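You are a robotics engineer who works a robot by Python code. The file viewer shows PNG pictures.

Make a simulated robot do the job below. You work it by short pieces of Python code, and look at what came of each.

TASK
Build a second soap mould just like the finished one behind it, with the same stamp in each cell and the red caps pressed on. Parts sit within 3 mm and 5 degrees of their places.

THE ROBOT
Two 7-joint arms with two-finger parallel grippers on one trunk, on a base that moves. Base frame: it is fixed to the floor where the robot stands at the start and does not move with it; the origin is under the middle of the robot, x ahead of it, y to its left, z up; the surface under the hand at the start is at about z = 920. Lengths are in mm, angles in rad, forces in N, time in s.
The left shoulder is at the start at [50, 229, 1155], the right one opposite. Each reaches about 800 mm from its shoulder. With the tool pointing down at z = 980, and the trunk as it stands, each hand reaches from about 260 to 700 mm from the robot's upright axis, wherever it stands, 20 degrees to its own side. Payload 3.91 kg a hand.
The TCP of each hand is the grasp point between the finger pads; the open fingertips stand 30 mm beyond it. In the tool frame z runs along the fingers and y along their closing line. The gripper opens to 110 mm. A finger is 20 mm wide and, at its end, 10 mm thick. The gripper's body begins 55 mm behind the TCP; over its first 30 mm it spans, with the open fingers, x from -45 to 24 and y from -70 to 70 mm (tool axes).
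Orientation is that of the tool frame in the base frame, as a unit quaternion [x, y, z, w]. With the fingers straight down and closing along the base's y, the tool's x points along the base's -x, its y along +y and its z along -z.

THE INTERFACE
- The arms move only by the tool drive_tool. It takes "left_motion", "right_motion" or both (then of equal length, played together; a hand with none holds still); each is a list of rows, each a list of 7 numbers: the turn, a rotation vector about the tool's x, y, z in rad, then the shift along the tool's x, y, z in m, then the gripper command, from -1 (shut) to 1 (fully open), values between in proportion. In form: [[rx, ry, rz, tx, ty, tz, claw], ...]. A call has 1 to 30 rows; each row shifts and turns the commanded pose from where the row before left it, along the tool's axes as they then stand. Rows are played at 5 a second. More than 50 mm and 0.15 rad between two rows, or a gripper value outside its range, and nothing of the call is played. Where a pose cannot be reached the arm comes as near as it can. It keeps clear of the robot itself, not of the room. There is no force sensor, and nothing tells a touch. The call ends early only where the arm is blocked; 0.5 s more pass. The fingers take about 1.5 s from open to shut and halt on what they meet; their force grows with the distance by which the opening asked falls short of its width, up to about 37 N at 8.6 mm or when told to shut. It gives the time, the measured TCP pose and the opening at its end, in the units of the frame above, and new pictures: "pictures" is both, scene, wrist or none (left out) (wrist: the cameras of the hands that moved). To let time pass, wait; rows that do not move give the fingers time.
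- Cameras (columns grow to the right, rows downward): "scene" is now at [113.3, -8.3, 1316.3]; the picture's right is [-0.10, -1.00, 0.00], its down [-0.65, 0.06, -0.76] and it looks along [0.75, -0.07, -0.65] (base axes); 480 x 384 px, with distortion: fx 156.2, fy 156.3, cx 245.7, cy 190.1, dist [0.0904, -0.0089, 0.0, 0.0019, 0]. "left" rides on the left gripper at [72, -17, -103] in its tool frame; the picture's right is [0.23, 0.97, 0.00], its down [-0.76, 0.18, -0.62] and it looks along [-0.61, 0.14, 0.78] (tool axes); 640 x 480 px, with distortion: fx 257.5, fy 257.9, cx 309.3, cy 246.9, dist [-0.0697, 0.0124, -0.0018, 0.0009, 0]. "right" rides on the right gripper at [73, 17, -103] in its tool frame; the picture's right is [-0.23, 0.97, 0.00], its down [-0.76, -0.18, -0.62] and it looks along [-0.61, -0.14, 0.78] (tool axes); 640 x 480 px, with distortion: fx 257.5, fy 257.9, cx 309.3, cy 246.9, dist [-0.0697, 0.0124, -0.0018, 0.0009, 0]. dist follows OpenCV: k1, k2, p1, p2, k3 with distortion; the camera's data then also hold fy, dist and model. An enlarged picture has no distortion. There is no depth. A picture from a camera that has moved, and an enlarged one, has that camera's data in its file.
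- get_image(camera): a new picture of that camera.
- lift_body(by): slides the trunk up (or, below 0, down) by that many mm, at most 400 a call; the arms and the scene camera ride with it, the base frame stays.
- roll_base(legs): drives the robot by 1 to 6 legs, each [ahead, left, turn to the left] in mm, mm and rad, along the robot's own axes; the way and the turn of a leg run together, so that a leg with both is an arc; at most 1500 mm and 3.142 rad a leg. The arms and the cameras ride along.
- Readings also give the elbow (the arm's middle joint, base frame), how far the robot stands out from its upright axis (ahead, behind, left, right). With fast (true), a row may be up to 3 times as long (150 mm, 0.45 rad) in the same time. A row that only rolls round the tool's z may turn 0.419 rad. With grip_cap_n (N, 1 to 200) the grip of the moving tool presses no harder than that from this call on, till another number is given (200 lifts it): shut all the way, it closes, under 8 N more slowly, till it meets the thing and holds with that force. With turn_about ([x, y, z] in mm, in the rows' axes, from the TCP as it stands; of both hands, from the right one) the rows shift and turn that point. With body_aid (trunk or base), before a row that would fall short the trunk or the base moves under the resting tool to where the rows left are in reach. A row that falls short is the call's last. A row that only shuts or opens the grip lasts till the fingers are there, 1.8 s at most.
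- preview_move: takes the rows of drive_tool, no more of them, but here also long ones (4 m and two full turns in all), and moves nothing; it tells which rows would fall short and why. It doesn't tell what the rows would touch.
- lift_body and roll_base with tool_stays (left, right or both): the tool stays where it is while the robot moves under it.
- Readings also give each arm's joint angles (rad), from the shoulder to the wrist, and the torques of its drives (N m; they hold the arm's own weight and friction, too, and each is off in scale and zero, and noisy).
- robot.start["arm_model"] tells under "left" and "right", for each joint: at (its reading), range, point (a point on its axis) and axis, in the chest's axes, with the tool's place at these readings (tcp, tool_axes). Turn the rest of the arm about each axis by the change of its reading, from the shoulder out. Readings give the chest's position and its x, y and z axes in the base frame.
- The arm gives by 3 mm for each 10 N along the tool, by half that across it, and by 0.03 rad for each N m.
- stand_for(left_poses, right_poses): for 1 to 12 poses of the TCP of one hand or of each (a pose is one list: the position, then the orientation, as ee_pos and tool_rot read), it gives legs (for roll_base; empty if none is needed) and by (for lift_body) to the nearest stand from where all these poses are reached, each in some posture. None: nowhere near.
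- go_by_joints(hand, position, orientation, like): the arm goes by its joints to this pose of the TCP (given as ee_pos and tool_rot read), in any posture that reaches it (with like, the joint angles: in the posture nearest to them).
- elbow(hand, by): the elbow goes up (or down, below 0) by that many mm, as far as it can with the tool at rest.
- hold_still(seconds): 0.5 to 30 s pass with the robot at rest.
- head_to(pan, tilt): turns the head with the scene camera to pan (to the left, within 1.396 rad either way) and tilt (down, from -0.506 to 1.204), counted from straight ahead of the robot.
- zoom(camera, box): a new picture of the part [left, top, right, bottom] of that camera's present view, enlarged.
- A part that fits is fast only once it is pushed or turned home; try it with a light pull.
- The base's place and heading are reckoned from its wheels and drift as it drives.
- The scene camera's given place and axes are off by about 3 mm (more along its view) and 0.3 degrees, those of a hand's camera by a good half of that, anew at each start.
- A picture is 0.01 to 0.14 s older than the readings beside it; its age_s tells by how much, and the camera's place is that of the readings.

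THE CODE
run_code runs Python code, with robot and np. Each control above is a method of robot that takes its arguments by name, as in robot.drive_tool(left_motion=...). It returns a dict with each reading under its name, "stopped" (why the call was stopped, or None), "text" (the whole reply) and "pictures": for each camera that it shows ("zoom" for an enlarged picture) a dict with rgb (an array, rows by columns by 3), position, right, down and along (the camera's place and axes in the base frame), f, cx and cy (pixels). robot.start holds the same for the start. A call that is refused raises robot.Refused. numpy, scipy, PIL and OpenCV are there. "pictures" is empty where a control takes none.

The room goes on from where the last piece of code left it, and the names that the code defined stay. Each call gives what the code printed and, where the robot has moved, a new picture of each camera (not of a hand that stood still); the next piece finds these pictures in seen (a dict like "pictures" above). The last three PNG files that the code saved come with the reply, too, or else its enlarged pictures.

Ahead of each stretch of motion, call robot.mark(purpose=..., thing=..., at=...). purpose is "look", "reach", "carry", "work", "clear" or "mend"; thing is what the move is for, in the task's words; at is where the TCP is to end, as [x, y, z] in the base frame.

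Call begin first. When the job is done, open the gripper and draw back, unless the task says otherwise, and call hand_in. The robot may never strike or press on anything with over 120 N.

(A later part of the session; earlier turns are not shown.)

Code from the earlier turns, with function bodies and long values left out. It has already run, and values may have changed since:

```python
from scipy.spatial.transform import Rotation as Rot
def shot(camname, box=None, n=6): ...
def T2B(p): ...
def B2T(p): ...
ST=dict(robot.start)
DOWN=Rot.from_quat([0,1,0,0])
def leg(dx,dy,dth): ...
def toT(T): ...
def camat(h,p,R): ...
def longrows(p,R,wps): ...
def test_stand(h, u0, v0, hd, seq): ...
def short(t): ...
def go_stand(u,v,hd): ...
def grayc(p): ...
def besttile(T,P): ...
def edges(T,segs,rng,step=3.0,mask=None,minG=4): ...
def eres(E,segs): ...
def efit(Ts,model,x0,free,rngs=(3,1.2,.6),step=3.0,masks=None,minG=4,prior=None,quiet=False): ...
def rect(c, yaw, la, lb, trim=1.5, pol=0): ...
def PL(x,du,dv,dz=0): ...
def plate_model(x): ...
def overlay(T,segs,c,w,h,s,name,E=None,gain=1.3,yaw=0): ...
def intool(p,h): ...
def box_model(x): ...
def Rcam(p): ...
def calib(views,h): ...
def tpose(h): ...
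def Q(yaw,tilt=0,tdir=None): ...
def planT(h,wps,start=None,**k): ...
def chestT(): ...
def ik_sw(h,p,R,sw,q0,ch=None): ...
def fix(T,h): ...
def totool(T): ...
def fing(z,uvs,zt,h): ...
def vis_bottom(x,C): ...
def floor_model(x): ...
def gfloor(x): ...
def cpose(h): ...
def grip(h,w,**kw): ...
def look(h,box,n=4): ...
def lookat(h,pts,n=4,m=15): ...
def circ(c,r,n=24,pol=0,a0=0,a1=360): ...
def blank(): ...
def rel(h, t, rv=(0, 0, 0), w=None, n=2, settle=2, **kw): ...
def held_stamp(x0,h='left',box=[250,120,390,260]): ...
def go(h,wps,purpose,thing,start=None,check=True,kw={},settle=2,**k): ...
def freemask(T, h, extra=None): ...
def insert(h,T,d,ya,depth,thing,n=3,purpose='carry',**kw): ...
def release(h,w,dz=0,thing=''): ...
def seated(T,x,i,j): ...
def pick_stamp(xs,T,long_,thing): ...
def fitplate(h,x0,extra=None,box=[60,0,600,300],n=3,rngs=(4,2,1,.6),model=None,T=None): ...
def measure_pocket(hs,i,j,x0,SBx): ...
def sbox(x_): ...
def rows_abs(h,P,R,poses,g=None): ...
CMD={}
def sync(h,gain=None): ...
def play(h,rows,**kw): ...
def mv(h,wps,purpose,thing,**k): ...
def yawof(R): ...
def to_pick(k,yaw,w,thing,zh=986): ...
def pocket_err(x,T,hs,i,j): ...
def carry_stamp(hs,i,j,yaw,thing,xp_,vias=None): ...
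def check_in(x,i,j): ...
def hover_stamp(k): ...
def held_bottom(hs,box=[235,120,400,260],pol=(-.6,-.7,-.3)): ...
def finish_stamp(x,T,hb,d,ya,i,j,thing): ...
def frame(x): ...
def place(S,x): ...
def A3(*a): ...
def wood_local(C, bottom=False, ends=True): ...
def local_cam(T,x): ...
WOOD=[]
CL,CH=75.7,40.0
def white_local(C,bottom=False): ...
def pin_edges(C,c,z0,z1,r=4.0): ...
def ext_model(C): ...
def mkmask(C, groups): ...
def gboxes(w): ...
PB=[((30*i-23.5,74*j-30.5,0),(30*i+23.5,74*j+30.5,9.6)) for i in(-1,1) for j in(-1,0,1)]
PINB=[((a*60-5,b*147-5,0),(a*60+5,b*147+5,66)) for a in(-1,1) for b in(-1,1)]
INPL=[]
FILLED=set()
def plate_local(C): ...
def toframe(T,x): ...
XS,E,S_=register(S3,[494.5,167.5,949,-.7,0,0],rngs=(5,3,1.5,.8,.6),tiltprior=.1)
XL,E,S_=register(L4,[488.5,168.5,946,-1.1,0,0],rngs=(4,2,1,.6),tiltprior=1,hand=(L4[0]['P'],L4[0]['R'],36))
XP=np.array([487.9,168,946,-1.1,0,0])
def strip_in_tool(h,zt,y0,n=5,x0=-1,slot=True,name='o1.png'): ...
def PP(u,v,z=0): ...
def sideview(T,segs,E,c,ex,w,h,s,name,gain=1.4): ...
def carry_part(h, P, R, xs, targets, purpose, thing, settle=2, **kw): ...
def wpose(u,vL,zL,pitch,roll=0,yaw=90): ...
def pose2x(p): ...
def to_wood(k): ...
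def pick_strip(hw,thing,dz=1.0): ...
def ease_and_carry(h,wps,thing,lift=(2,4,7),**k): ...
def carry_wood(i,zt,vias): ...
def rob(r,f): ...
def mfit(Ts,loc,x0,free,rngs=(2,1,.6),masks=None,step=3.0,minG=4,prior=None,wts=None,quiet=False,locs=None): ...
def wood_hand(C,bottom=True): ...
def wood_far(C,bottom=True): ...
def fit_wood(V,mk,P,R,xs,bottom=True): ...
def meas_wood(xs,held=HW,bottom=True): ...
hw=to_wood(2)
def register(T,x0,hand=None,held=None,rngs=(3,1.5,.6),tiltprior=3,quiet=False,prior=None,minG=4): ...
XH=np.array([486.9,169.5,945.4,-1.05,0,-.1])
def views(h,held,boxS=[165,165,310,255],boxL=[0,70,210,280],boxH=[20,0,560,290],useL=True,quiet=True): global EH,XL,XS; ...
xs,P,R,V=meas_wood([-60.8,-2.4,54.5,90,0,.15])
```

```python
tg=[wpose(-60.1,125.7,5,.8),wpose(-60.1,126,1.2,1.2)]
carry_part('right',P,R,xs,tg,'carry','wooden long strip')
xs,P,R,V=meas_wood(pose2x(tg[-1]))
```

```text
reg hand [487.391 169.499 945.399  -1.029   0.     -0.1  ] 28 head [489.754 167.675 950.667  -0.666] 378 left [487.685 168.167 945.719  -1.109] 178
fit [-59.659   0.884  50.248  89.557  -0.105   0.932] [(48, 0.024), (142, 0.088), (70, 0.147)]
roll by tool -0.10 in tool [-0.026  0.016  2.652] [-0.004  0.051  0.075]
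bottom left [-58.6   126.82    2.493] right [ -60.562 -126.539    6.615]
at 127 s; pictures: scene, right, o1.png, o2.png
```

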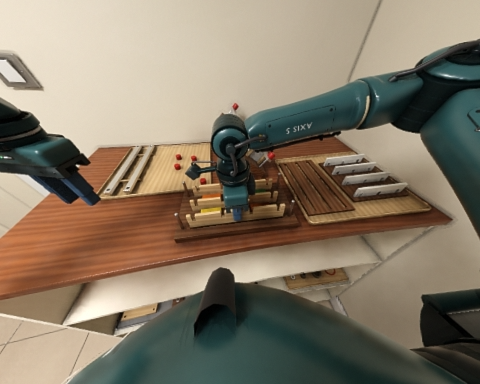

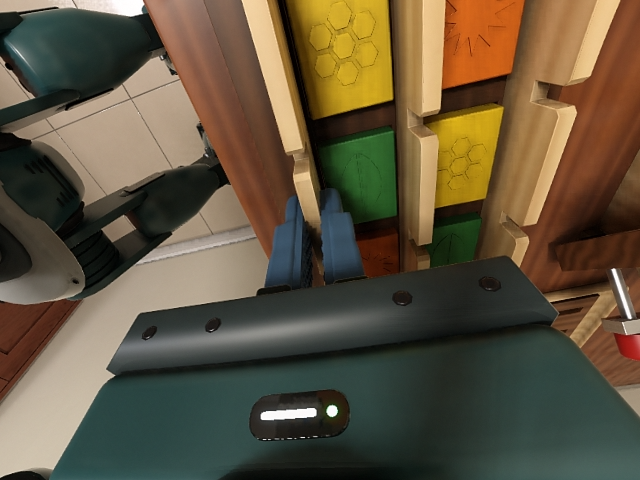

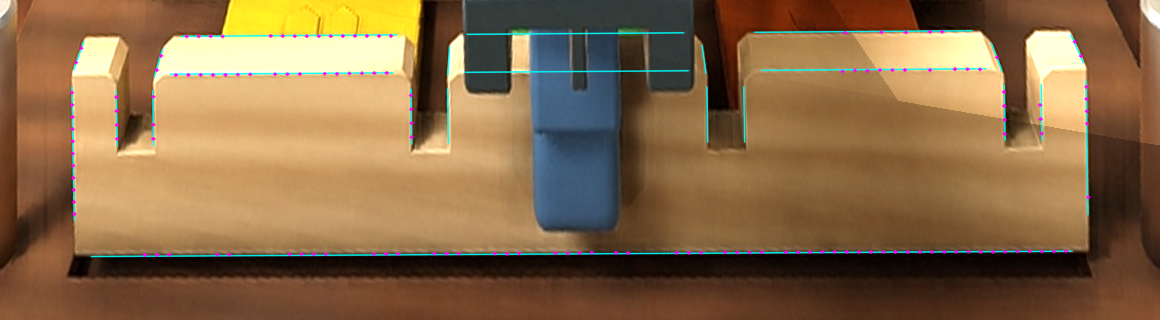

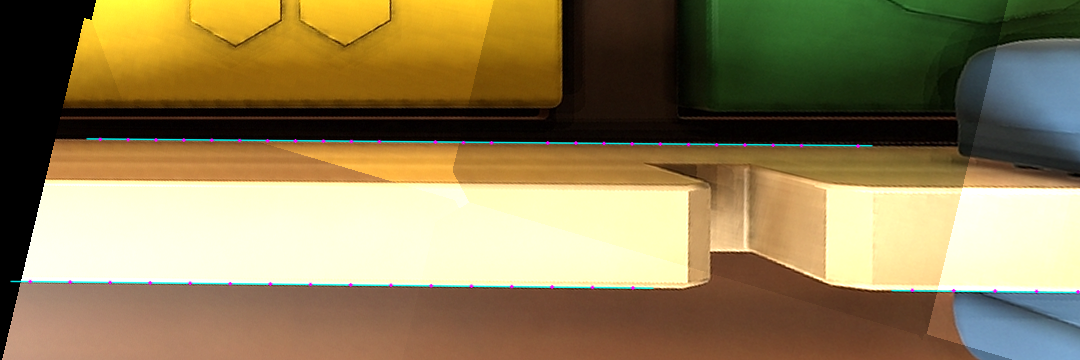

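```python
tg=[wpose(-59.2,126.6,.2,1.05,0,89.7),wpose(-59.55,126.5,-1.3,1.15,0,89.78),wpose(-59.8,126.5,-2.6,1.2,0,89.85)]
carry_part('right',P,R,xs,tg,'carry','wooden long strip')
xs,P,R,V=meas_wood(pose2x(tg[-1]))
```

```text
reg hand [486.129 169.502 945.401  -1.073  -0.     -0.1  ] 32 head [489.71  167.674 950.637  -0.674] 296 left [487.633 168.065 945.846  -1.121] 155
fit [-60.587   1.527  46.806  89.864  -0.104   1.405] [(31, 0.006), (150, 0.058), (47, 0.142)]
roll by tool 0.04 in tool [-0.183 -0.245  4.338] [-0.14   0.263  0.113]
bottom left [-60.204 127.068  -1.987] right [ -60.811 -126.255    4.227]
at 129 s; pictures: scene, right, o1.png, o2.png
```

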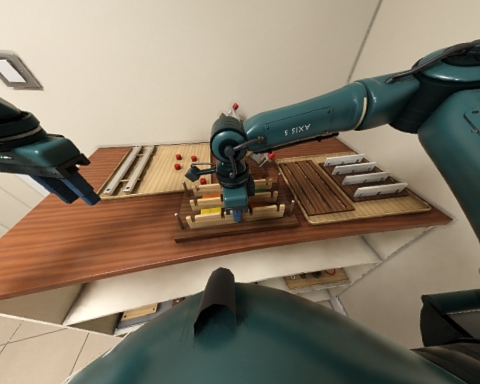

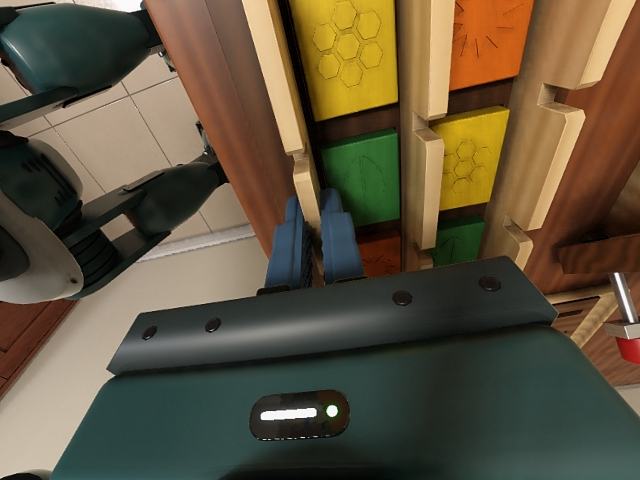

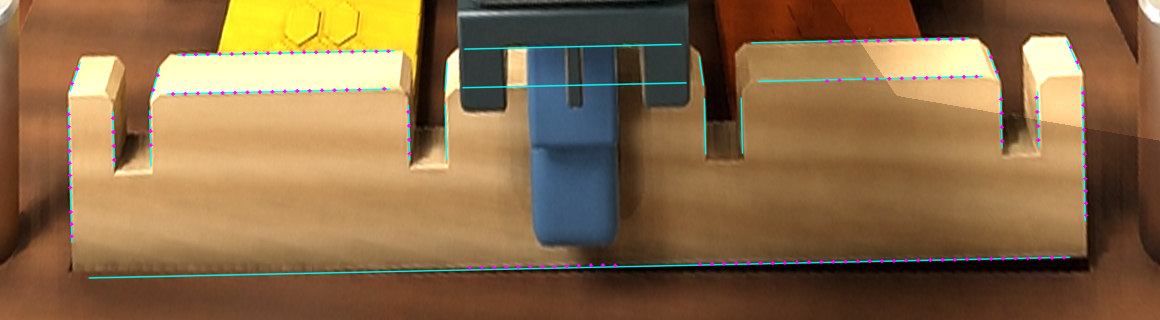

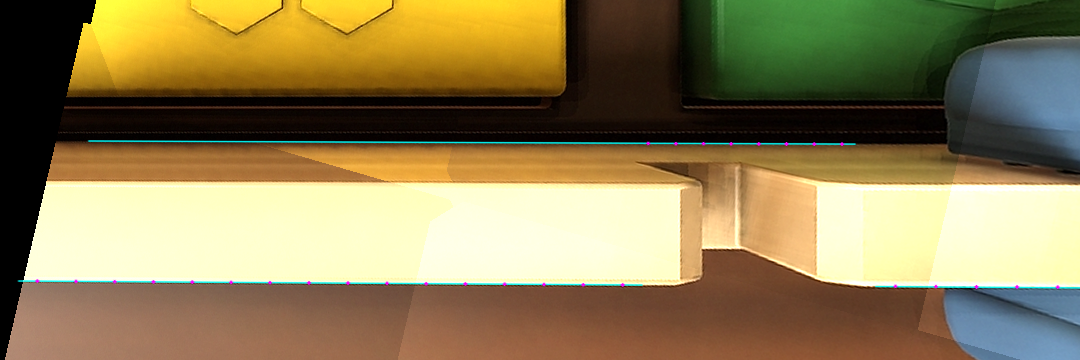

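```python
tg=[wpose(-59.95,127.1,-2.4,1.0,0,89.9),wpose(-59.95,127.1,-3,.45,0,89.92),wpose(-59.95,127.1,-4.5,0.05,0,89.92),wpose(-59.95,127.1,-6.6,0,0,89.92)]
carry_part('right',P,R,xs,tg,'carry','wooden long strip')
x0=pose2x(tg[-1]);x0[2]+=.7
xs,P,R,V=meas_wood(x0,bottom=False)
```

```text
reg hand [486.624 169.501 945.4    -1.077  -0.     -0.1  ] 28 head [489.775 167.591 950.541  -0.684] 299 left [487.595 167.994 945.736  -1.133] 155
fit [-59.766   0.358  40.087  90.15    0.09    0.071] [(23, 0.009), (104, 0.049), (43, 0.06)]
roll by tool 0.12 in tool [-1.111  0.014  2.831] [-0.027  0.168  0.131]
bottom left [-60.171 127.     -5.77 ] right [ -59.505 -126.399   -5.455]
at 130 s; pictures: scene, right, o1.png, o2.png
```

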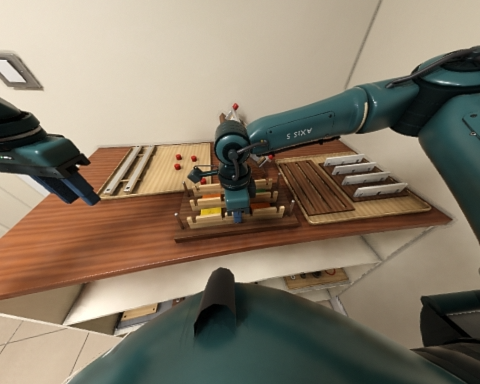

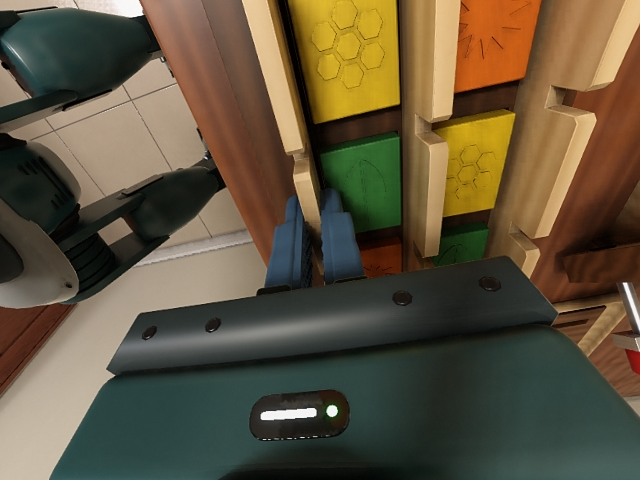

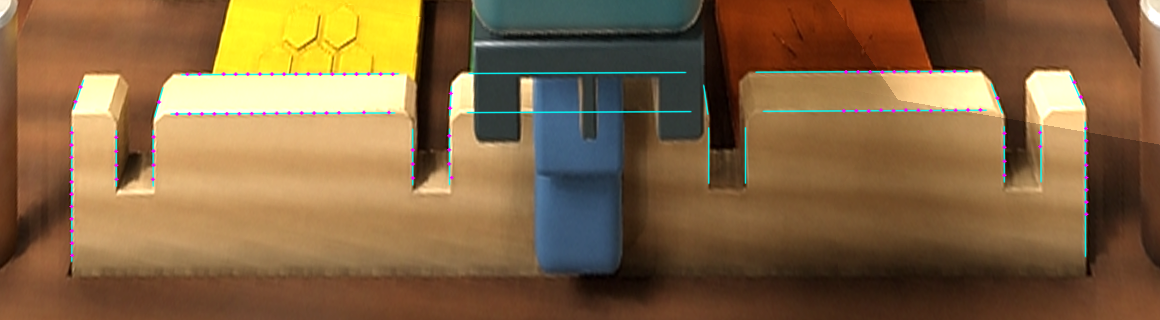

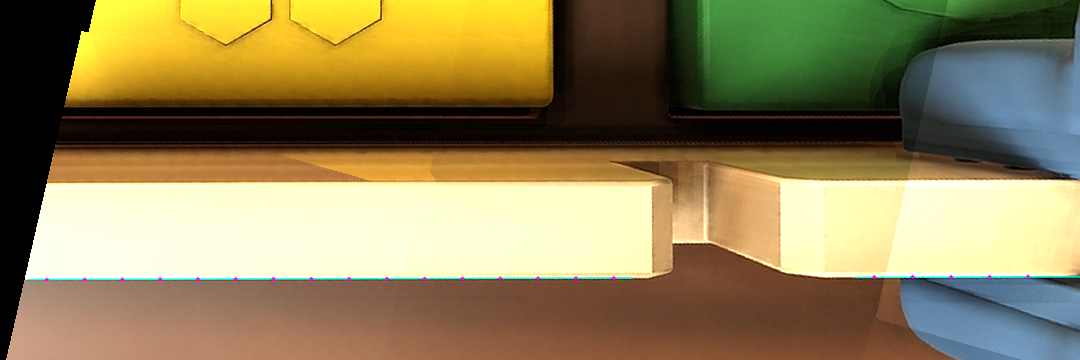

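```python
release('right',24,0,'wooden long strip');FILLED.add(-1);INPL.append(((-65,-128,0),(-55,128,41)))
WHITE=[np.array([479.5,-294.5,963.5,90.35,0,0]),np.array([539.7,-294.1,963.5,90.35,0,0]),np.array([599.9,-293.6,963.5,90.35,0,0]),np.array([660.0,-293.2,963.5,90.35,0,0])]
def white_in_tool(zt,name='o1.png'):
    T=totool(look('right',[250,60,350,290],5));C=T[0]['position']
    m=lambda x:place([(A3(-20,-4,0),A3(42,-4,0),A3(0,-1,0),-1)],x)
    ms=lambda x:place([(A3(45.7,-3,0),A3(45.7,3,0),A3(1,0,0),-1)],x)
    x,E=efit(T,m,[0,0,zt,0,0,0],[1,3],rngs=(3.5,1,.5),masks=[mkmask(C,[(np.zeros(3),Rot.identity(),gboxes(ST['right_width']))])])
    x,E2=efit(T,ms,x,[0],rngs=(3,1,.5),step=1.5,minG=2)
    overlay(T,m(x)+ms(x),[15,0,zt],120,50,6,name,E+E2,gain=1.0,yaw=90);return x
def to_white(k):
    xw=WHITE[k];P,R=CMD['right'];t=A3(xw[0],xw[1]+30,xw[2]+4);y0=yawof(R);y1=-89.65
    f=lambda a:Q(y0+(y1-y0)*a)
    d=t-P;d[2]=0;L=np.linalg.norm(d);d/=L
    mv('right',[(P+[0,0,45],f(0),None),(np.r_[(P+d*25)[:2],1060],f(.06),26),(np.r_[(P+d*L*.6)[:2],1060],f(.65),26),(t-d*12+[0,0,62],f(.98),26),(t+[0,0,36],f(1),26),(t,f(1),26)],'reach','white cross strip',w=.135)
    print('out',ST['stands out'],'right side at v',B2T([*ST['robot x, y, heading'][:2],0])[1]-ST['stands out'][3])
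    return white_in_tool(cpose('right')[0][2]-xw[2])
hw=to_white(0)
```

```text
released 24.5
t 134.4 rows 19 err [1.894 1.41  0.2  ] w 25.2 elbow [ 188. -332. 1171.] q [ 1.76  1.36 -1.8   1.66 -1.54  1.52 -1.29] chest z 1159.5
   sync diff [1.001 1.353 0.527] [-0.062 -0.004 -0.119]
out [482.0, 295.0, 564.0, 585.0] right side at v -382.5259035167828
fit [ 0.    -1.047  4.853 -0.23   0.     0.   ] n 19 med|r| 0.003 inl 1.00
fit [ 1.467 -1.047  4.853 -0.23   0.     0.   ] n 4 med|r| 0.002 inl 1.00
at 134 s; pictures: scene, right, o1.png
```

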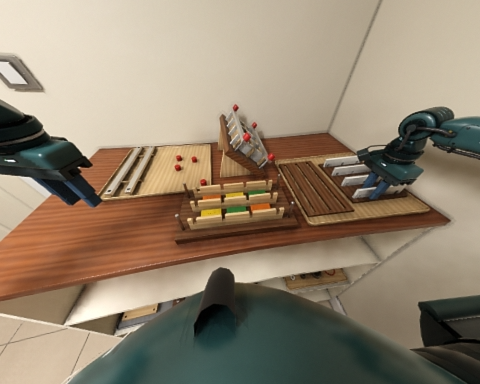

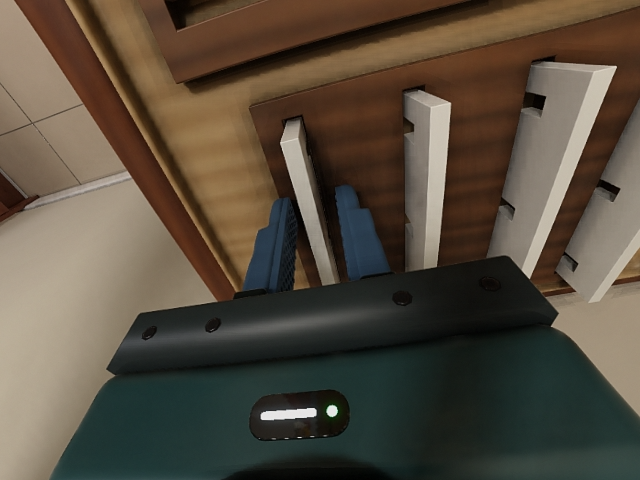

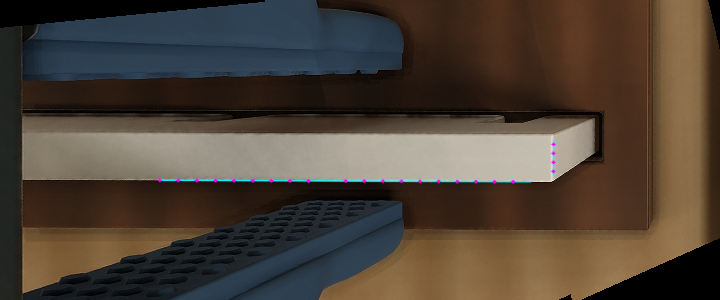

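```python
def carry_white(vj,zt=4):
    P,R=CMD['right'];y1=XP[3];y0=yawof(R);tg=PP(-30,vj+.5,40+4+40+zt)+[-.7,.7,0];f=lambda a:Q(y0+(y1-y0)*a)
    d=tg-P;d[2]=0;L=np.linalg.norm(d);d/=L
    ease_and_carry('right',[(P+[0,0,50],R,None),(np.r_[(P+d*45)[:2],1066],f(.12),None),(np.r_[(P+d*min(L*.7,230))[:2],1078],f(.85),None),(np.r_[(tg-d*20)[:2],1076 if vj<-100 else 1060],f(1),None),(tg+[0,0,18],f(1),None),(tg,f(1),None)],'white cross strip',v=36,w=.125)
HWH=[((-108,-4.3,2),(48,4.3,46))]
pick_strip(hw,'white cross strip',.9)
if 5<ST['right_width']<9:
    carry_white(-111)
    Hh=look('right',[20,0,620,290],4);Sh=toframe(toT(shot('scene',[190,150,320,250],6)),XS)
    Hp=toframe(Hh,XH);print(Hp[0]['P'],Hp[0]['position'])
    overlay(Hp,[],[0,-100,40],150,190,6,'o1.png',gain=1.1)
    sideview(Sh,[],None,[0,-107,50],[1,0,0],200,100,5,'o2.png',1.1)
```

```text
w 7.1
t 139.7 rows 20 w 7.1 elbow [ 343. -222. 1219.] q [ 1.8   0.72 -1.63  1.99 -1.38  1.59 -1.86]
   sync diff [-1.324 -0.504  0.074] [-0.144 -0.034  0.139]
[ -30.914 -112.739   89.402] [-106.199  -98.653  194.794]
at 140 s; pictures: scene, right, o1.png, o2.png
```

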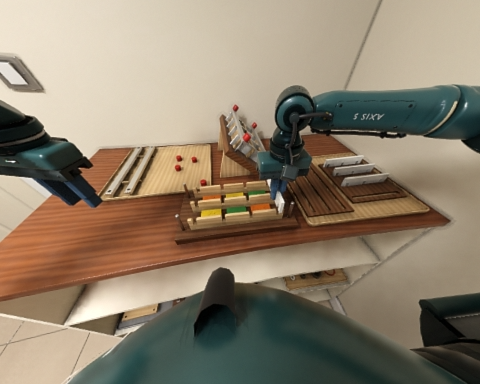

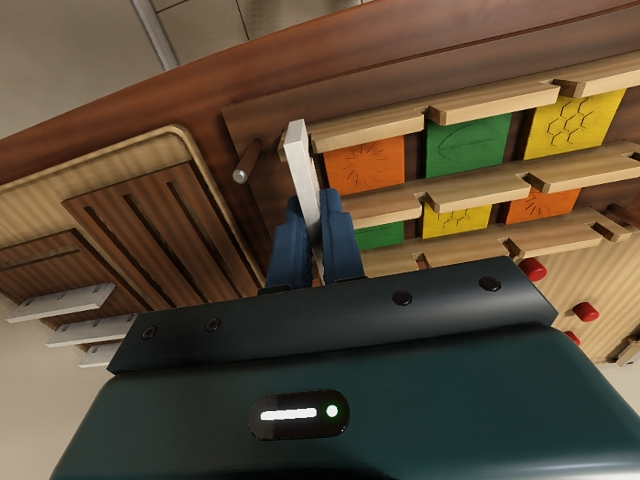

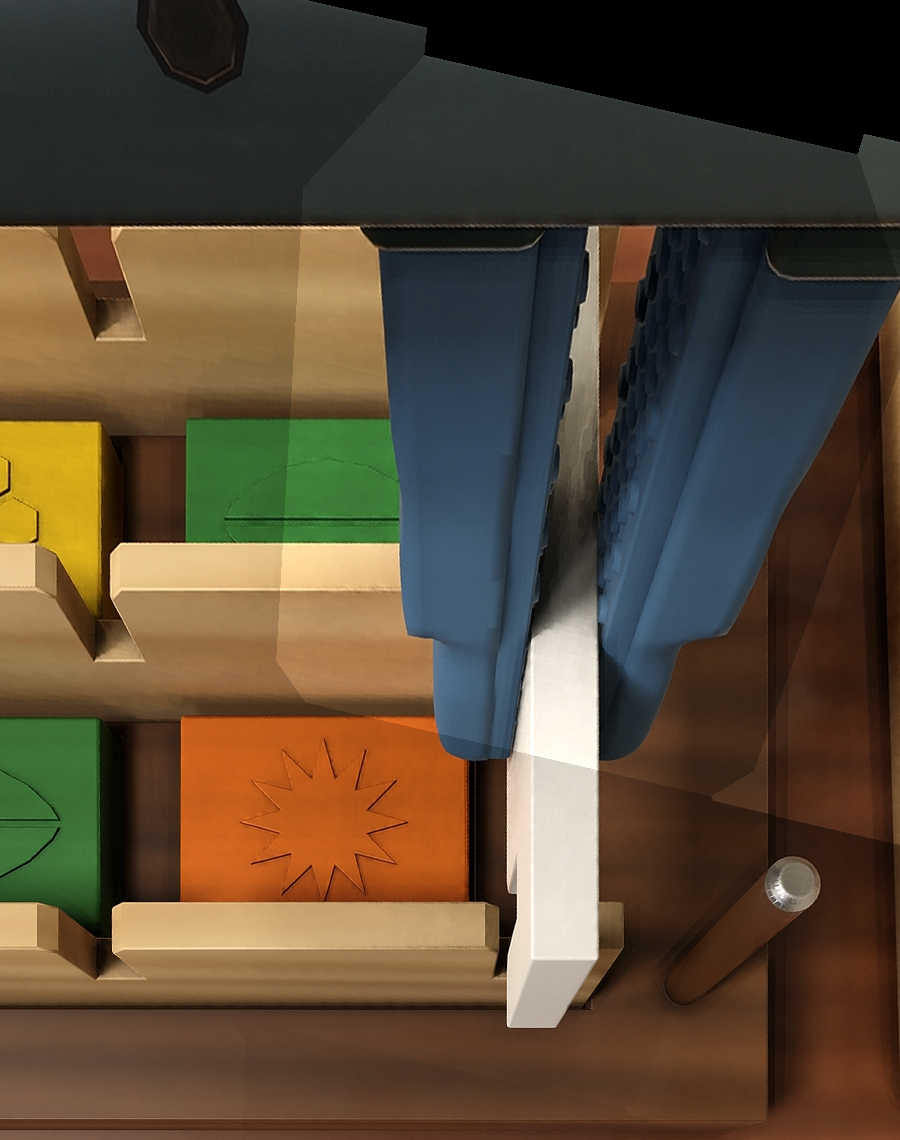

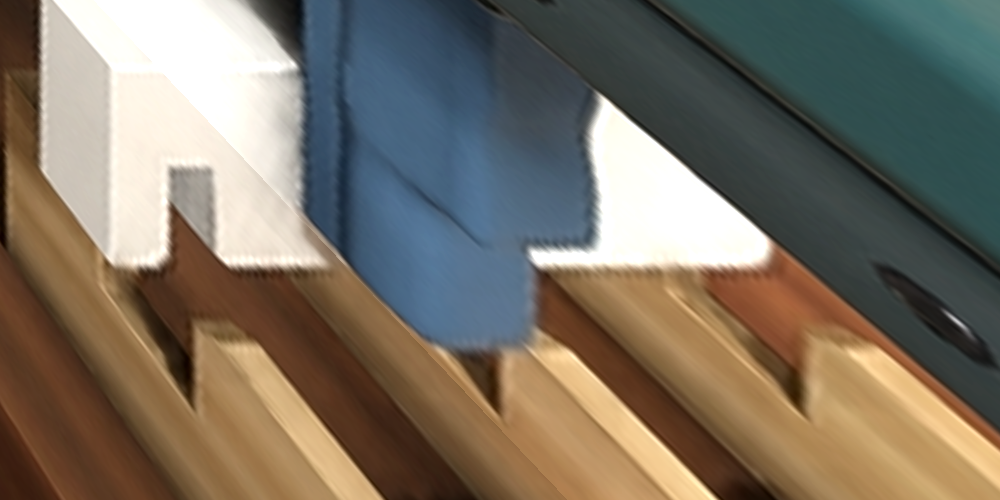

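```python
WP={1:np.array([60.4,.65,40,90,0,0]),0:np.array([-.1,.7,40,90,0,0]),-1:np.array([-59.8,.3,40,90.1,0,0])}
def wboxes(i): return [((60*i-3.9,a,0),(60*i+3.9,b,39.8)) for a,b in((-125.5,-115.5),(-105,-41.5),(-31.5,32.5),(42.5,106.5),(116.5,126.7))]+[((60*i-3.9,-125.5,0),(60*i+3.9,126.7,19.8))]
INPL=sum([wboxes(i) for i in(-1,0,1)],[])
def wood_set(C,i):
    c,R_=frame(WP[i]);return place(wood_local(R_.inv().apply(C-c),False,True),WP[i])
def plate_local(C):
    S=[s_[:3] for s_ in rect([0,0,0],0,175.8,330.1,trim=4)]
    for a in(-1,1):
        for b in(-1,1): S+=pin_edges(C,(a*60,b*147),6,36,3.95)
    for i in(-1,0,1): S+=wood_set(C,i)
    return S
def views(h,held,boxS=[165,165,310,255],boxL=[0,70,210,280],boxH=[20,0,620,290],useL=True,quiet=True,prior=[.05,.05,.1,.1,2,2]):
    global XS,XL,EH
    H=look(h,boxH,4);w=ST[h+'_width'];hand=(H[0]['P'],H[0]['R'],w)
    xh,EH,_=register(H,XH,hand=hand,held=held,rngs=(3,2,1.2,.6),quiet=quiet,prior=prior,minG=3);nh=len(EH)
    Hp=toframe(H,xh);P,R=Hp[0]['P'],Hp[0]['R'];out=[Hp]
    def hand_in(X):
        c,Rx=frame(X);return (Rx.apply(P)+c,Rx*R,w)
    S=toT(shot('scene',boxS,6));XS,E,_=register(S,XS,hand=hand_in(XS),held=held,rngs=(2,1.2,.6),tiltprior=10,quiet=quiet);out.append(toframe(S,XS));ns=len(E);nl=0
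    if useL:
        L=look('left',boxL,5);XL,E,_=register(L,XL,hand=hand_in(XL),held=held,rngs=(2,1.2,.6),tiltprior=10,quiet=quiet);out.append(toframe(L,XL));nl=len(E)
    print('reg hand',xh,nh,'head',XS[:4],ns,'left',XL[:4],nl)
    mk=[mkmask(T[0]['position'],[(np.zeros(3),Rot.identity(),PB+PINB+INPL),(P,R,gboxes(w))]) for T in out]
    return out,mk,P,R
def white_hand(C):
    # strip frame: x toward +u, y toward +v
    S=[(A3(-CL+3,-4,0),A3(-10,-4,0),A3(0,-1,0),-1),(A3(-CL,-3,0),A3(-CL,3,0),A3(-1,0,0)),(A3(-CL,-3,-CH),A3(-CL,3,-CH),A3(-1,0,0),-1),(A3(-CL,-4,-3),A3(-CL,-4,-CH+3),A3(0,-1,0),-1),(A3(-CL,4,-3),A3(-CL,4,-CH+3),A3(0,1,0))]
    S+=[(A3(-CL+1,4,-CH),A3(-67.5,4,-CH),A3(0,1,0),-1),(A3(-52,4,-CH),A3(-35,4,-CH),A3(0,1,0),-1)]
    return S
def white_far(C):
    S=white_local(C,True);sd=1 if C[1]>0 else -1
    S+=[(A3(-CL,-4*sd,-3),A3(-CL,-4*sd,-CH+3),A3(0,-sd,0)),(A3(-CL,-3,-CH),A3(-CL,3,-CH),A3(-1,0,0))]
    return S
def meas_white(x0=None,useL=False):
    V,mk,P,R=views('right',HWH,useL=useL)
    c0=P+R.apply([-30,0,3.5]);a=R.apply([-1,0,0]);n=R.apply([0,1,0])
    x1=np.r_[c0,yawof(R),np.degrees(np.arcsin(n[2])),-np.degrees(np.arcsin(a[2]))]
    xs,Es,Ss=mfit(V,None,x1,range(6),rngs=(2.5,1.2,.6),masks=mk,prior=[.05,.05,.05,1,2,.1],locs=[white_hand]+[white_far]*(len(V)-1),wts=[2,.8,1][:len(V)],step=2)
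    c,Rs=frame(xs);print('in tool',R.inv().apply(c-P),np.degrees((R.inv()*Rs*DOWN.inv()).as_rotvec()))
    print('bottom slots',[ (c+Rs.apply([e,0,-CH])).round(2) for e in(-60,0,60)])
    overlay(V[0],Ss[0]+sum([wood_set(V[0][0]['position'],i) for i in(-1,0)],[]),[-35,xs[1]+10,40],90,120,6,'o1.png',Es[0],gain=1.1)
    sideview(V[1],Ss[1],Es[1],[-78,xs[1],55],[0,-1,0],90,130,5,'o2.png',1.0);return xs,P,R,V,mk
xs,P,R,V,mk=meas_white()
for i in(-1,0,1):
    y,_,_=mfit(V,lambda C:wood_local(C,False),WP[i],[0,1,2,3],rngs=(1,.6),masks=mk)
```

```text
reg hand [487.028 167.725 946.157  -1.084   0.077  -0.008] 468 head [489.726 167.678 950.726  -0.666] 726 left [487.595 167.994 945.736  -1.133] 0
fit [  -1.805 -111.034   86.012   -0.074   -0.2     -0.168] [(56, 0.054), (84, 0.066)]
in tool [-29.348  -0.231   2.699] [ 0.057 -0.233  0.211]
bottom slots [array([ -61.69, -111.1 ,   45.84]), array([  -1.69, -111.17,   46.01]), array([  58.31, -111.25,   46.19])]
fit [-59.88    0.192  40.164  90.122   0.      0.   ] [(113, 0.1), (149, 0.039)]
fit [-0.085  0.751 40.029 90.047  0.     0.   ] [(118, 0.035), (138, 0.051)]
fit [60.392  0.713 39.999 90.086  0.     0.   ] [(23, 0.04), (118, 0.054)]
at 140 s; pictures: o1.png, o2.png
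```

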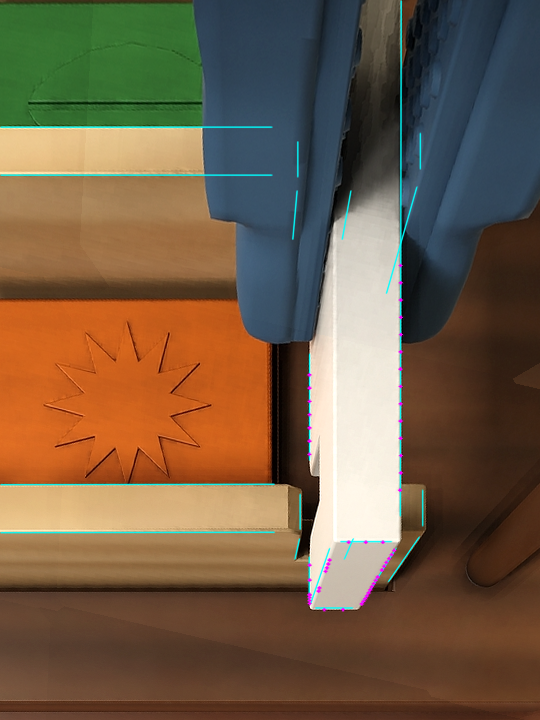

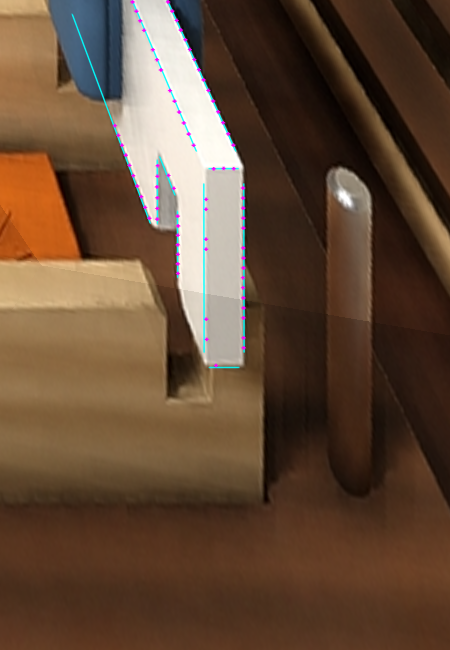

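```python
def cpose_w(u,v,zb,yaw=0,roll=0,pitch=0):
    Rs=frame([0,0,0,yaw,roll,pitch])[1];return (A3(u,v,zb)+Rs.apply([0,0,CH]),Rs)
def lower_white(xs,P,R,vj,zs,gain=.8):
    c,Rs=frame(xs);b=c+Rs.apply([0,0,-CH]);u=b[0]+(.15-b[0])*gain;v=b[1]+(vj+.55-b[1])*gain
    k=lambda a,th:(a*(1-gain) if abs(a)>th else a)
    tg=[cpose_w(u,v,z,k(xs[3],.25),k(xs[4],.4),k(xs[5],.4)) for z in zs]
    carry_part('right',P,R,xs,tg,'carry','white cross strip')
lower_white(xs,P,R,-111,[42,33,26,23])
xs,P,R,V,mk=meas_white()
```

```text
reg hand [489.124 168.307 945.293  -1.091  -0.03   -0.186] 376 head [489.7   167.661 950.733  -0.678] 700 left [487.595 167.994 945.736  -1.133] 0
fit [   0.87  -110.191   61.613   -0.084   -0.098    0.321] [(58, 0.038), (61, 0.11)]
in tool [-29.54   -0.334   3.481] [-0.04   0.243  0.22 ]
bottom slots [array([ -59.35, -110.17,   21.95]), array([   0.65, -110.26,   21.61]), array([  60.65, -110.35,   21.28])]
at 141 s; pictures: scene, right, o1.png, o2.png
```

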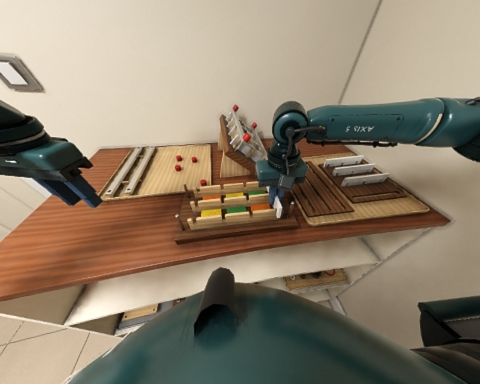

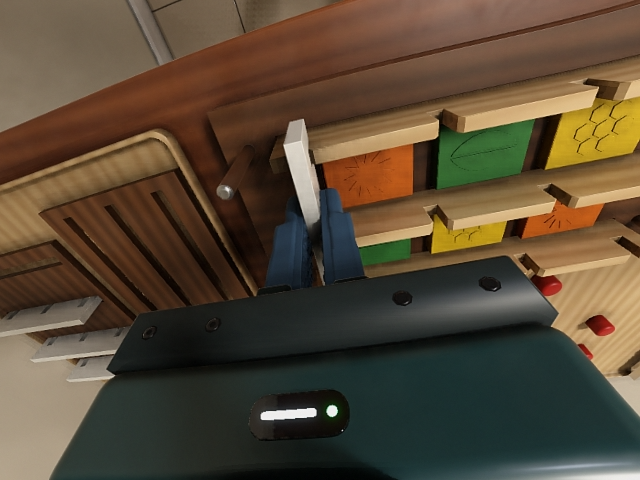

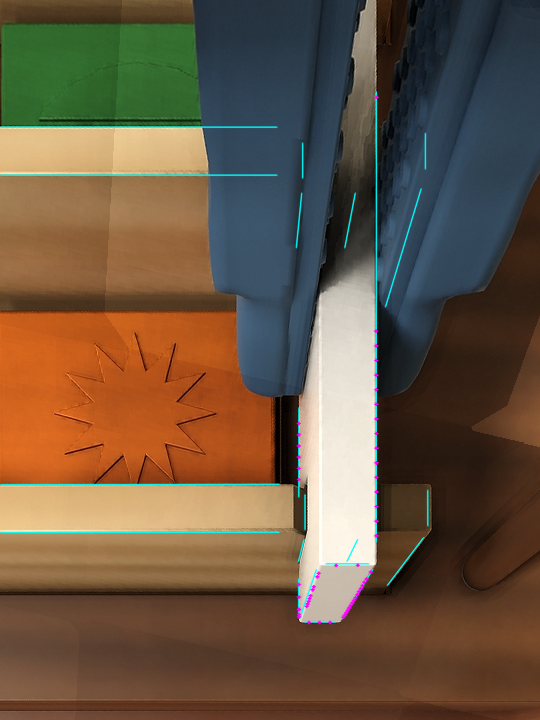

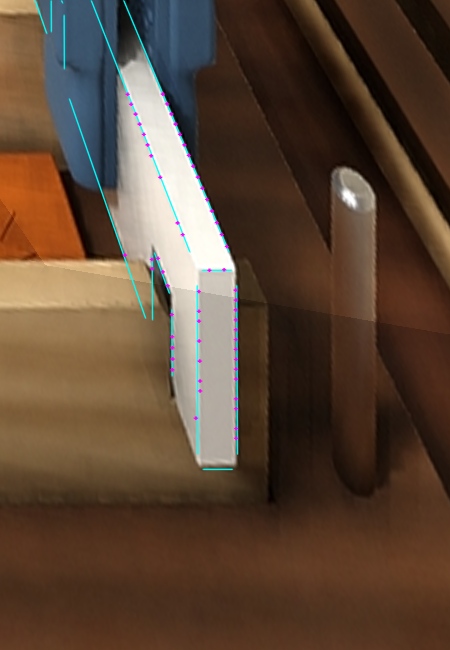

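```python
lower_white(xs,P,R,-111,[19,15,9,4,1,-.6],gain=.4)
xs,P,R,V,mk=meas_white()
```

```text
reg hand [487.618 168.058 946.148  -1.1     0.093  -0.172] 271 head [489.714 167.651 950.758  -0.715] 635 left [487.595 167.994 945.736  -1.133] 0
fit [   0.636 -110.011   41.553   -0.018   -0.17     0.009] [(58, 0.033), (71, 0.063)]
in tool [-29.243  -0.187   2.557] [-0.011 -0.077  0.167]
bottom slots [array([ -59.37, -110.11,    1.56]), array([   0.63, -110.13,    1.55]), array([  60.63, -110.15,    1.54])]
at 143 s; pictures: scene, right, o1.png, o2.png
```

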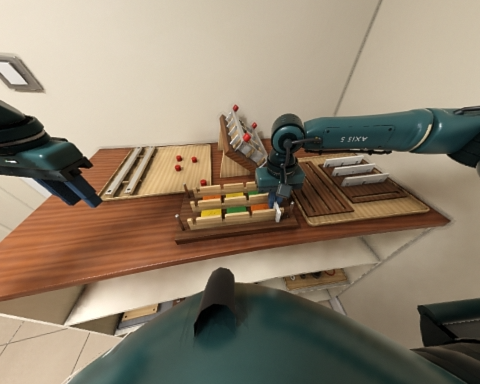

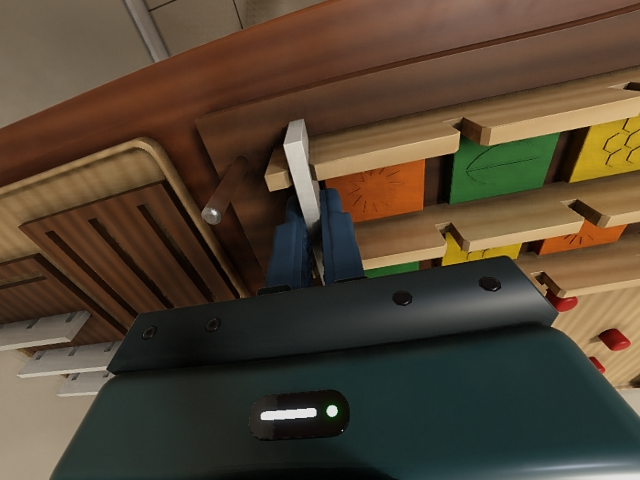

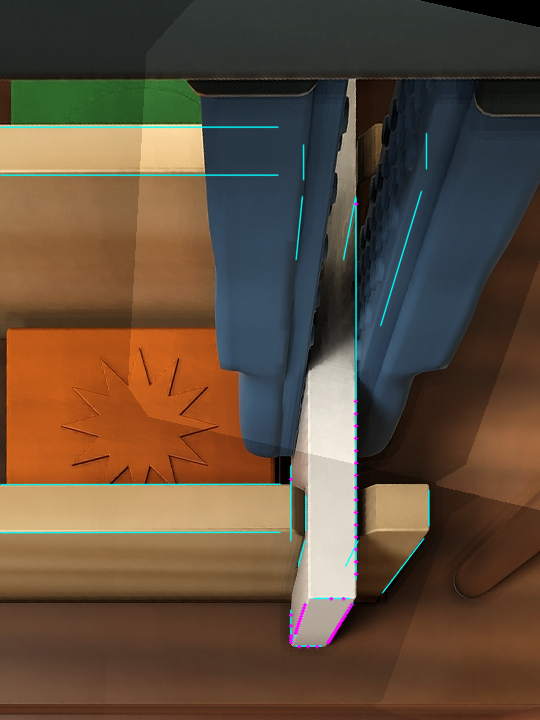

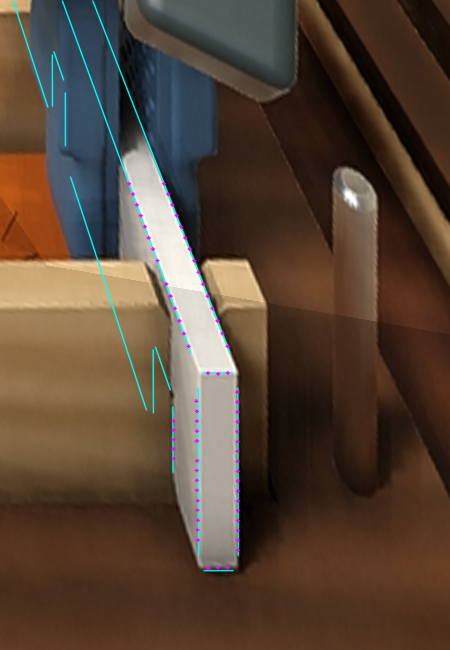

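```python
robot.mark(purpose='carry',thing='white cross strip',at=T2B(CMD['right'][0]-[0,0,2.2]).tolist())
rel('right',[0,0,2.2],n=1,settle=1)
release('right',24,0,'white cross strip')
def wbox(vj): return ((-75.5,vj+.6-3.9,0),(75.5,vj+.6+3.9,39.8))
INPL.append(wbox(-111))
def check_white(vjs,T=None):
    global XS
    S=toT(shot('scene',[165,165,310,255],6));P,R=cpose('right');c,Rx=frame(XH);Pp,Rp=Rx.inv().apply(P-c),Rx.inv()*R;c,Rx=frame(XS)
    XS,E,_=register(S,XS,hand=(Rx.apply(Pp)+c,Rx*Rp,ST['right_width']),rngs=(2,1.2,.6),tiltprior=10,quiet=True);S=toframe(S,XS)
    for vj in vjs:
        mk=mkmask(S[0]['position'],[(np.zeros(3),Rot.identity(),PB+PINB+[b for b in INPL if b!=wbox(vj)]),(Pp,Rp,gboxes(ST['right_width']))])
        y,Es,Ss=mfit([S],white_far,[.3,vj+.6,40.5,0,0,0],range(6),rngs=(1.5,.8,.6),masks=[mk],prior=[.5,.05,.05,.3,1,.1],step=2)
    return S
WHITE[1][:2]+=[-.8,-.5]
hw=to_white(1)
S=check_white([-111]);sideview(S,[],None,[-76,-70,25],[0,-1,0],170,110,6,'o2.png',1.0)
```

```text
released 24.1
t 147.7 rows 18 err [-0.084  0.397 -0.1  ] w 26.3 elbow [ 243. -309. 1174.] q [ 1.72  1.17 -1.78  1.4  -1.5   1.51 -1.36] chest z 1157.8
   sync diff [-0.15   0.709 -0.01 ] [0.053 0.125 0.194]
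out [541.0, 295.0, 564.0, 566.0] right side at v -363.5259035167828
fit [ 0.    -0.244  4.079  0.066  0.     0.   ] n 20 med|r| 0.003 inl 1.00
fit [ 1.602 -0.244  4.079  0.066  0.     0.   ] n 4 med|r| 0.004 inl 1.00
fit [   0.418 -109.872   40.625   -0.018   -0.097    0.209] [(192, 0.032)]
at 148 s; pictures: scene, right, o1.png, o2.png
```

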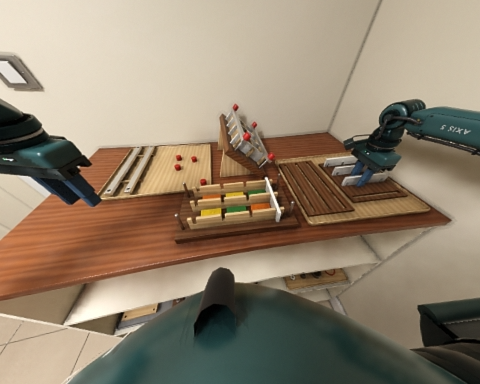

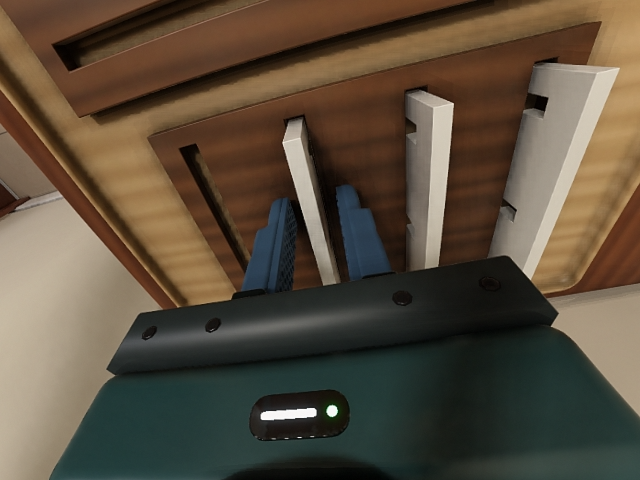

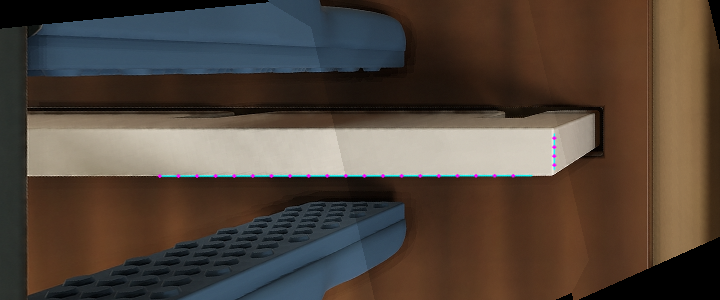

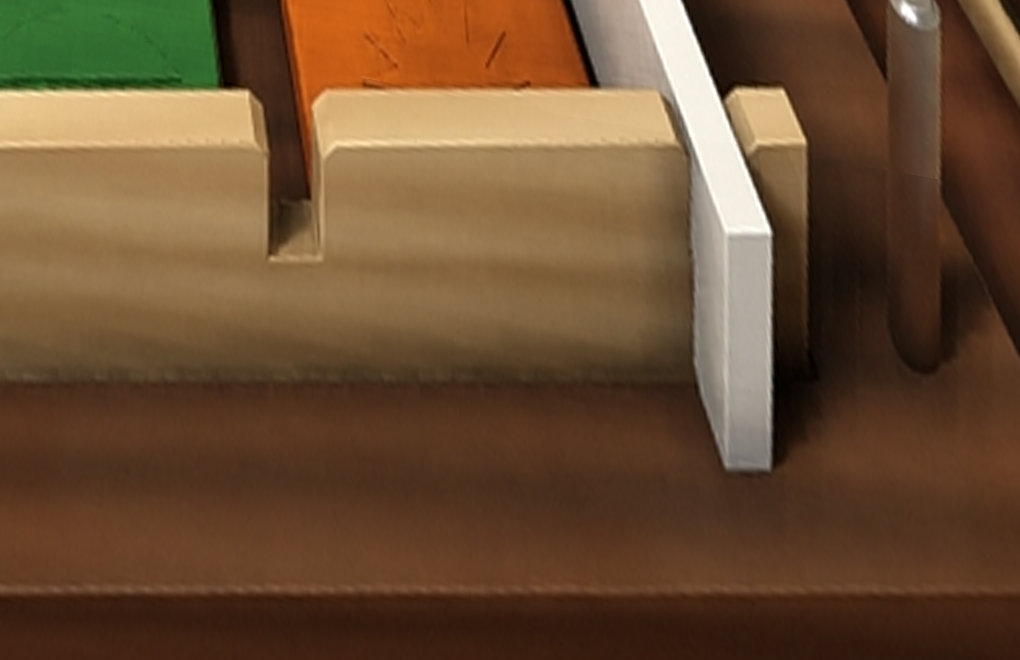

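```python
def carry_white(vj,zt=4):
    P,R=CMD['right'];y1=XP[3];y0=yawof(R);tg=PP(-30,vj+.5,40+4+40+zt)+[.3,.9,0];f=lambda a:Q(y0+(y1-y0)*a)
    # pass over the right-hand pins at full height, already turned
    ease_and_carry('right',[(P+[0,0,50],R,None),([P[0]-(P[0]-470)*.2,P[1]+45,1066],f(.12),None),([470+(P[0]-470)*.12,-50,1080],f(.85),None),([tg[0],55,1076],f(1),None),([tg[0],tg[1]-14,1054],f(1),None),(tg+[0,0,12],f(1),None),(tg,f(1),None)],'white cross strip',v=38,w=.13)
pick_strip(hw,'white cross strip',.3)
if 5<ST['right_width']<9:
    carry_white(-37);xs,P,R,V,mk=meas_white()
```

```text
w 7.2
t 153.5 rows 22 w 7.3 elbow [ 382. -156. 1228.] q [ 1.82  0.48 -1.64  1.87 -1.35  1.54 -1.74]
   sync diff [ 1.05   0.661 -0.202] [ 0.148 -0.001  0.037]
reg hand [488.038 168.732 945.183  -1.006  -0.092  -0.099] 531 head [489.784 167.824 950.732  -0.742] 651 left [487.595 167.994 945.736  -1.133] 0
fit [  0.23  -36.715  85.714  -0.225   0.12   -0.151] [(56, 0.04), (86, 0.097)]
in tool [-29.086  -0.207   3.246] [ 0.039 -0.237  0.194]
bottom slots [array([-59.66, -36.4 ,  45.56]), array([  0.34, -36.63,  45.71]), array([ 60.33, -36.87,  45.87])]
at 154 s; pictures: scene, right, o1.png, o2.png
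```

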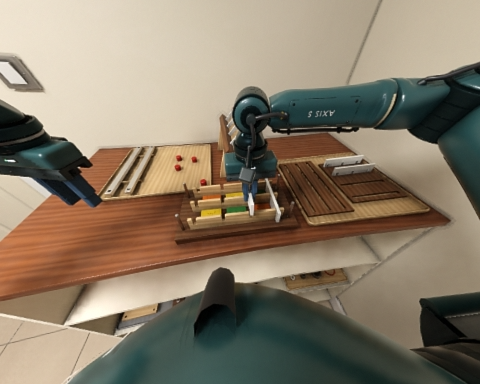

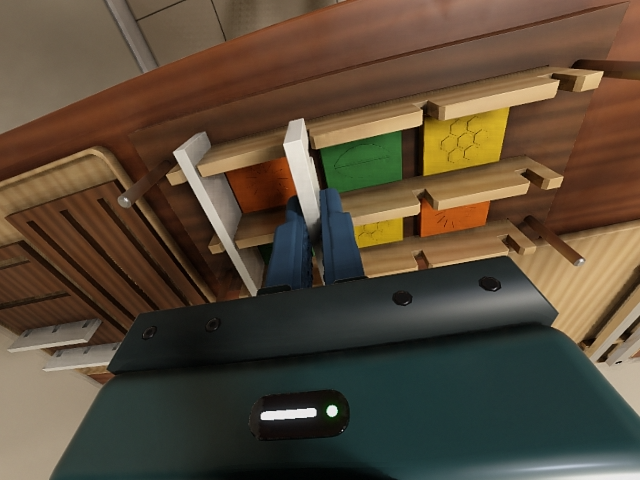

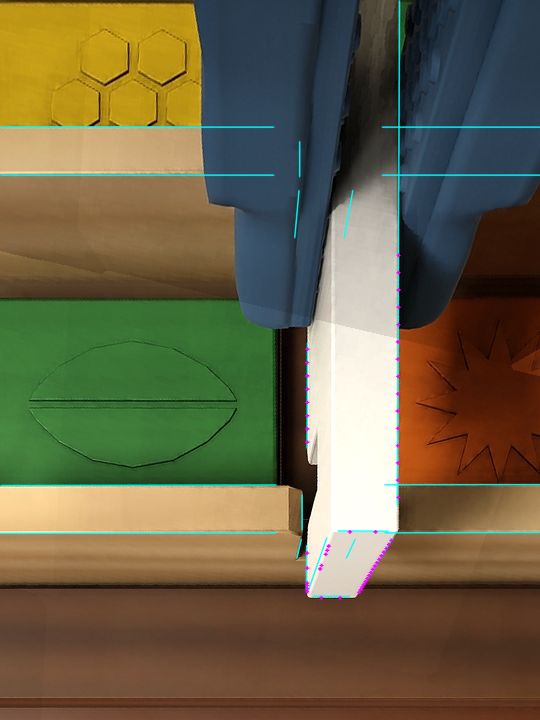

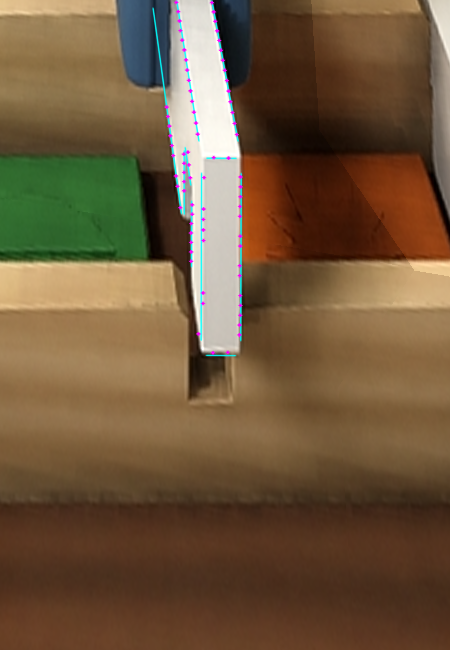

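```python
lower_white(xs,P,R,-37,[41,32,24,19,14,8,3,0,-1.2],gain=.5)
xs,P,R,V,mk=meas_white()
```

```text
reg hand [488.06  168.774 944.084  -1.082  -0.039  -0.15 ] 270 head [489.761 167.736 950.74   -0.749] 554 left [487.595 167.994 945.736  -1.133] 0
fit [  0.382 -37.044  39.204  -0.169   0.135   0.124] [(58, 0.035), (62, 0.079)]
in tool [-29.145  -0.281   3.806] [-0.047 -0.063  0.146]
bottom slots [array([-59.7 , -36.77,  -0.67]), array([  0.3 , -36.95,  -0.8 ]), array([ 60.3 , -37.13,  -0.93])]
at 156 s; pictures: scene, right, o1.png, o2.png
```

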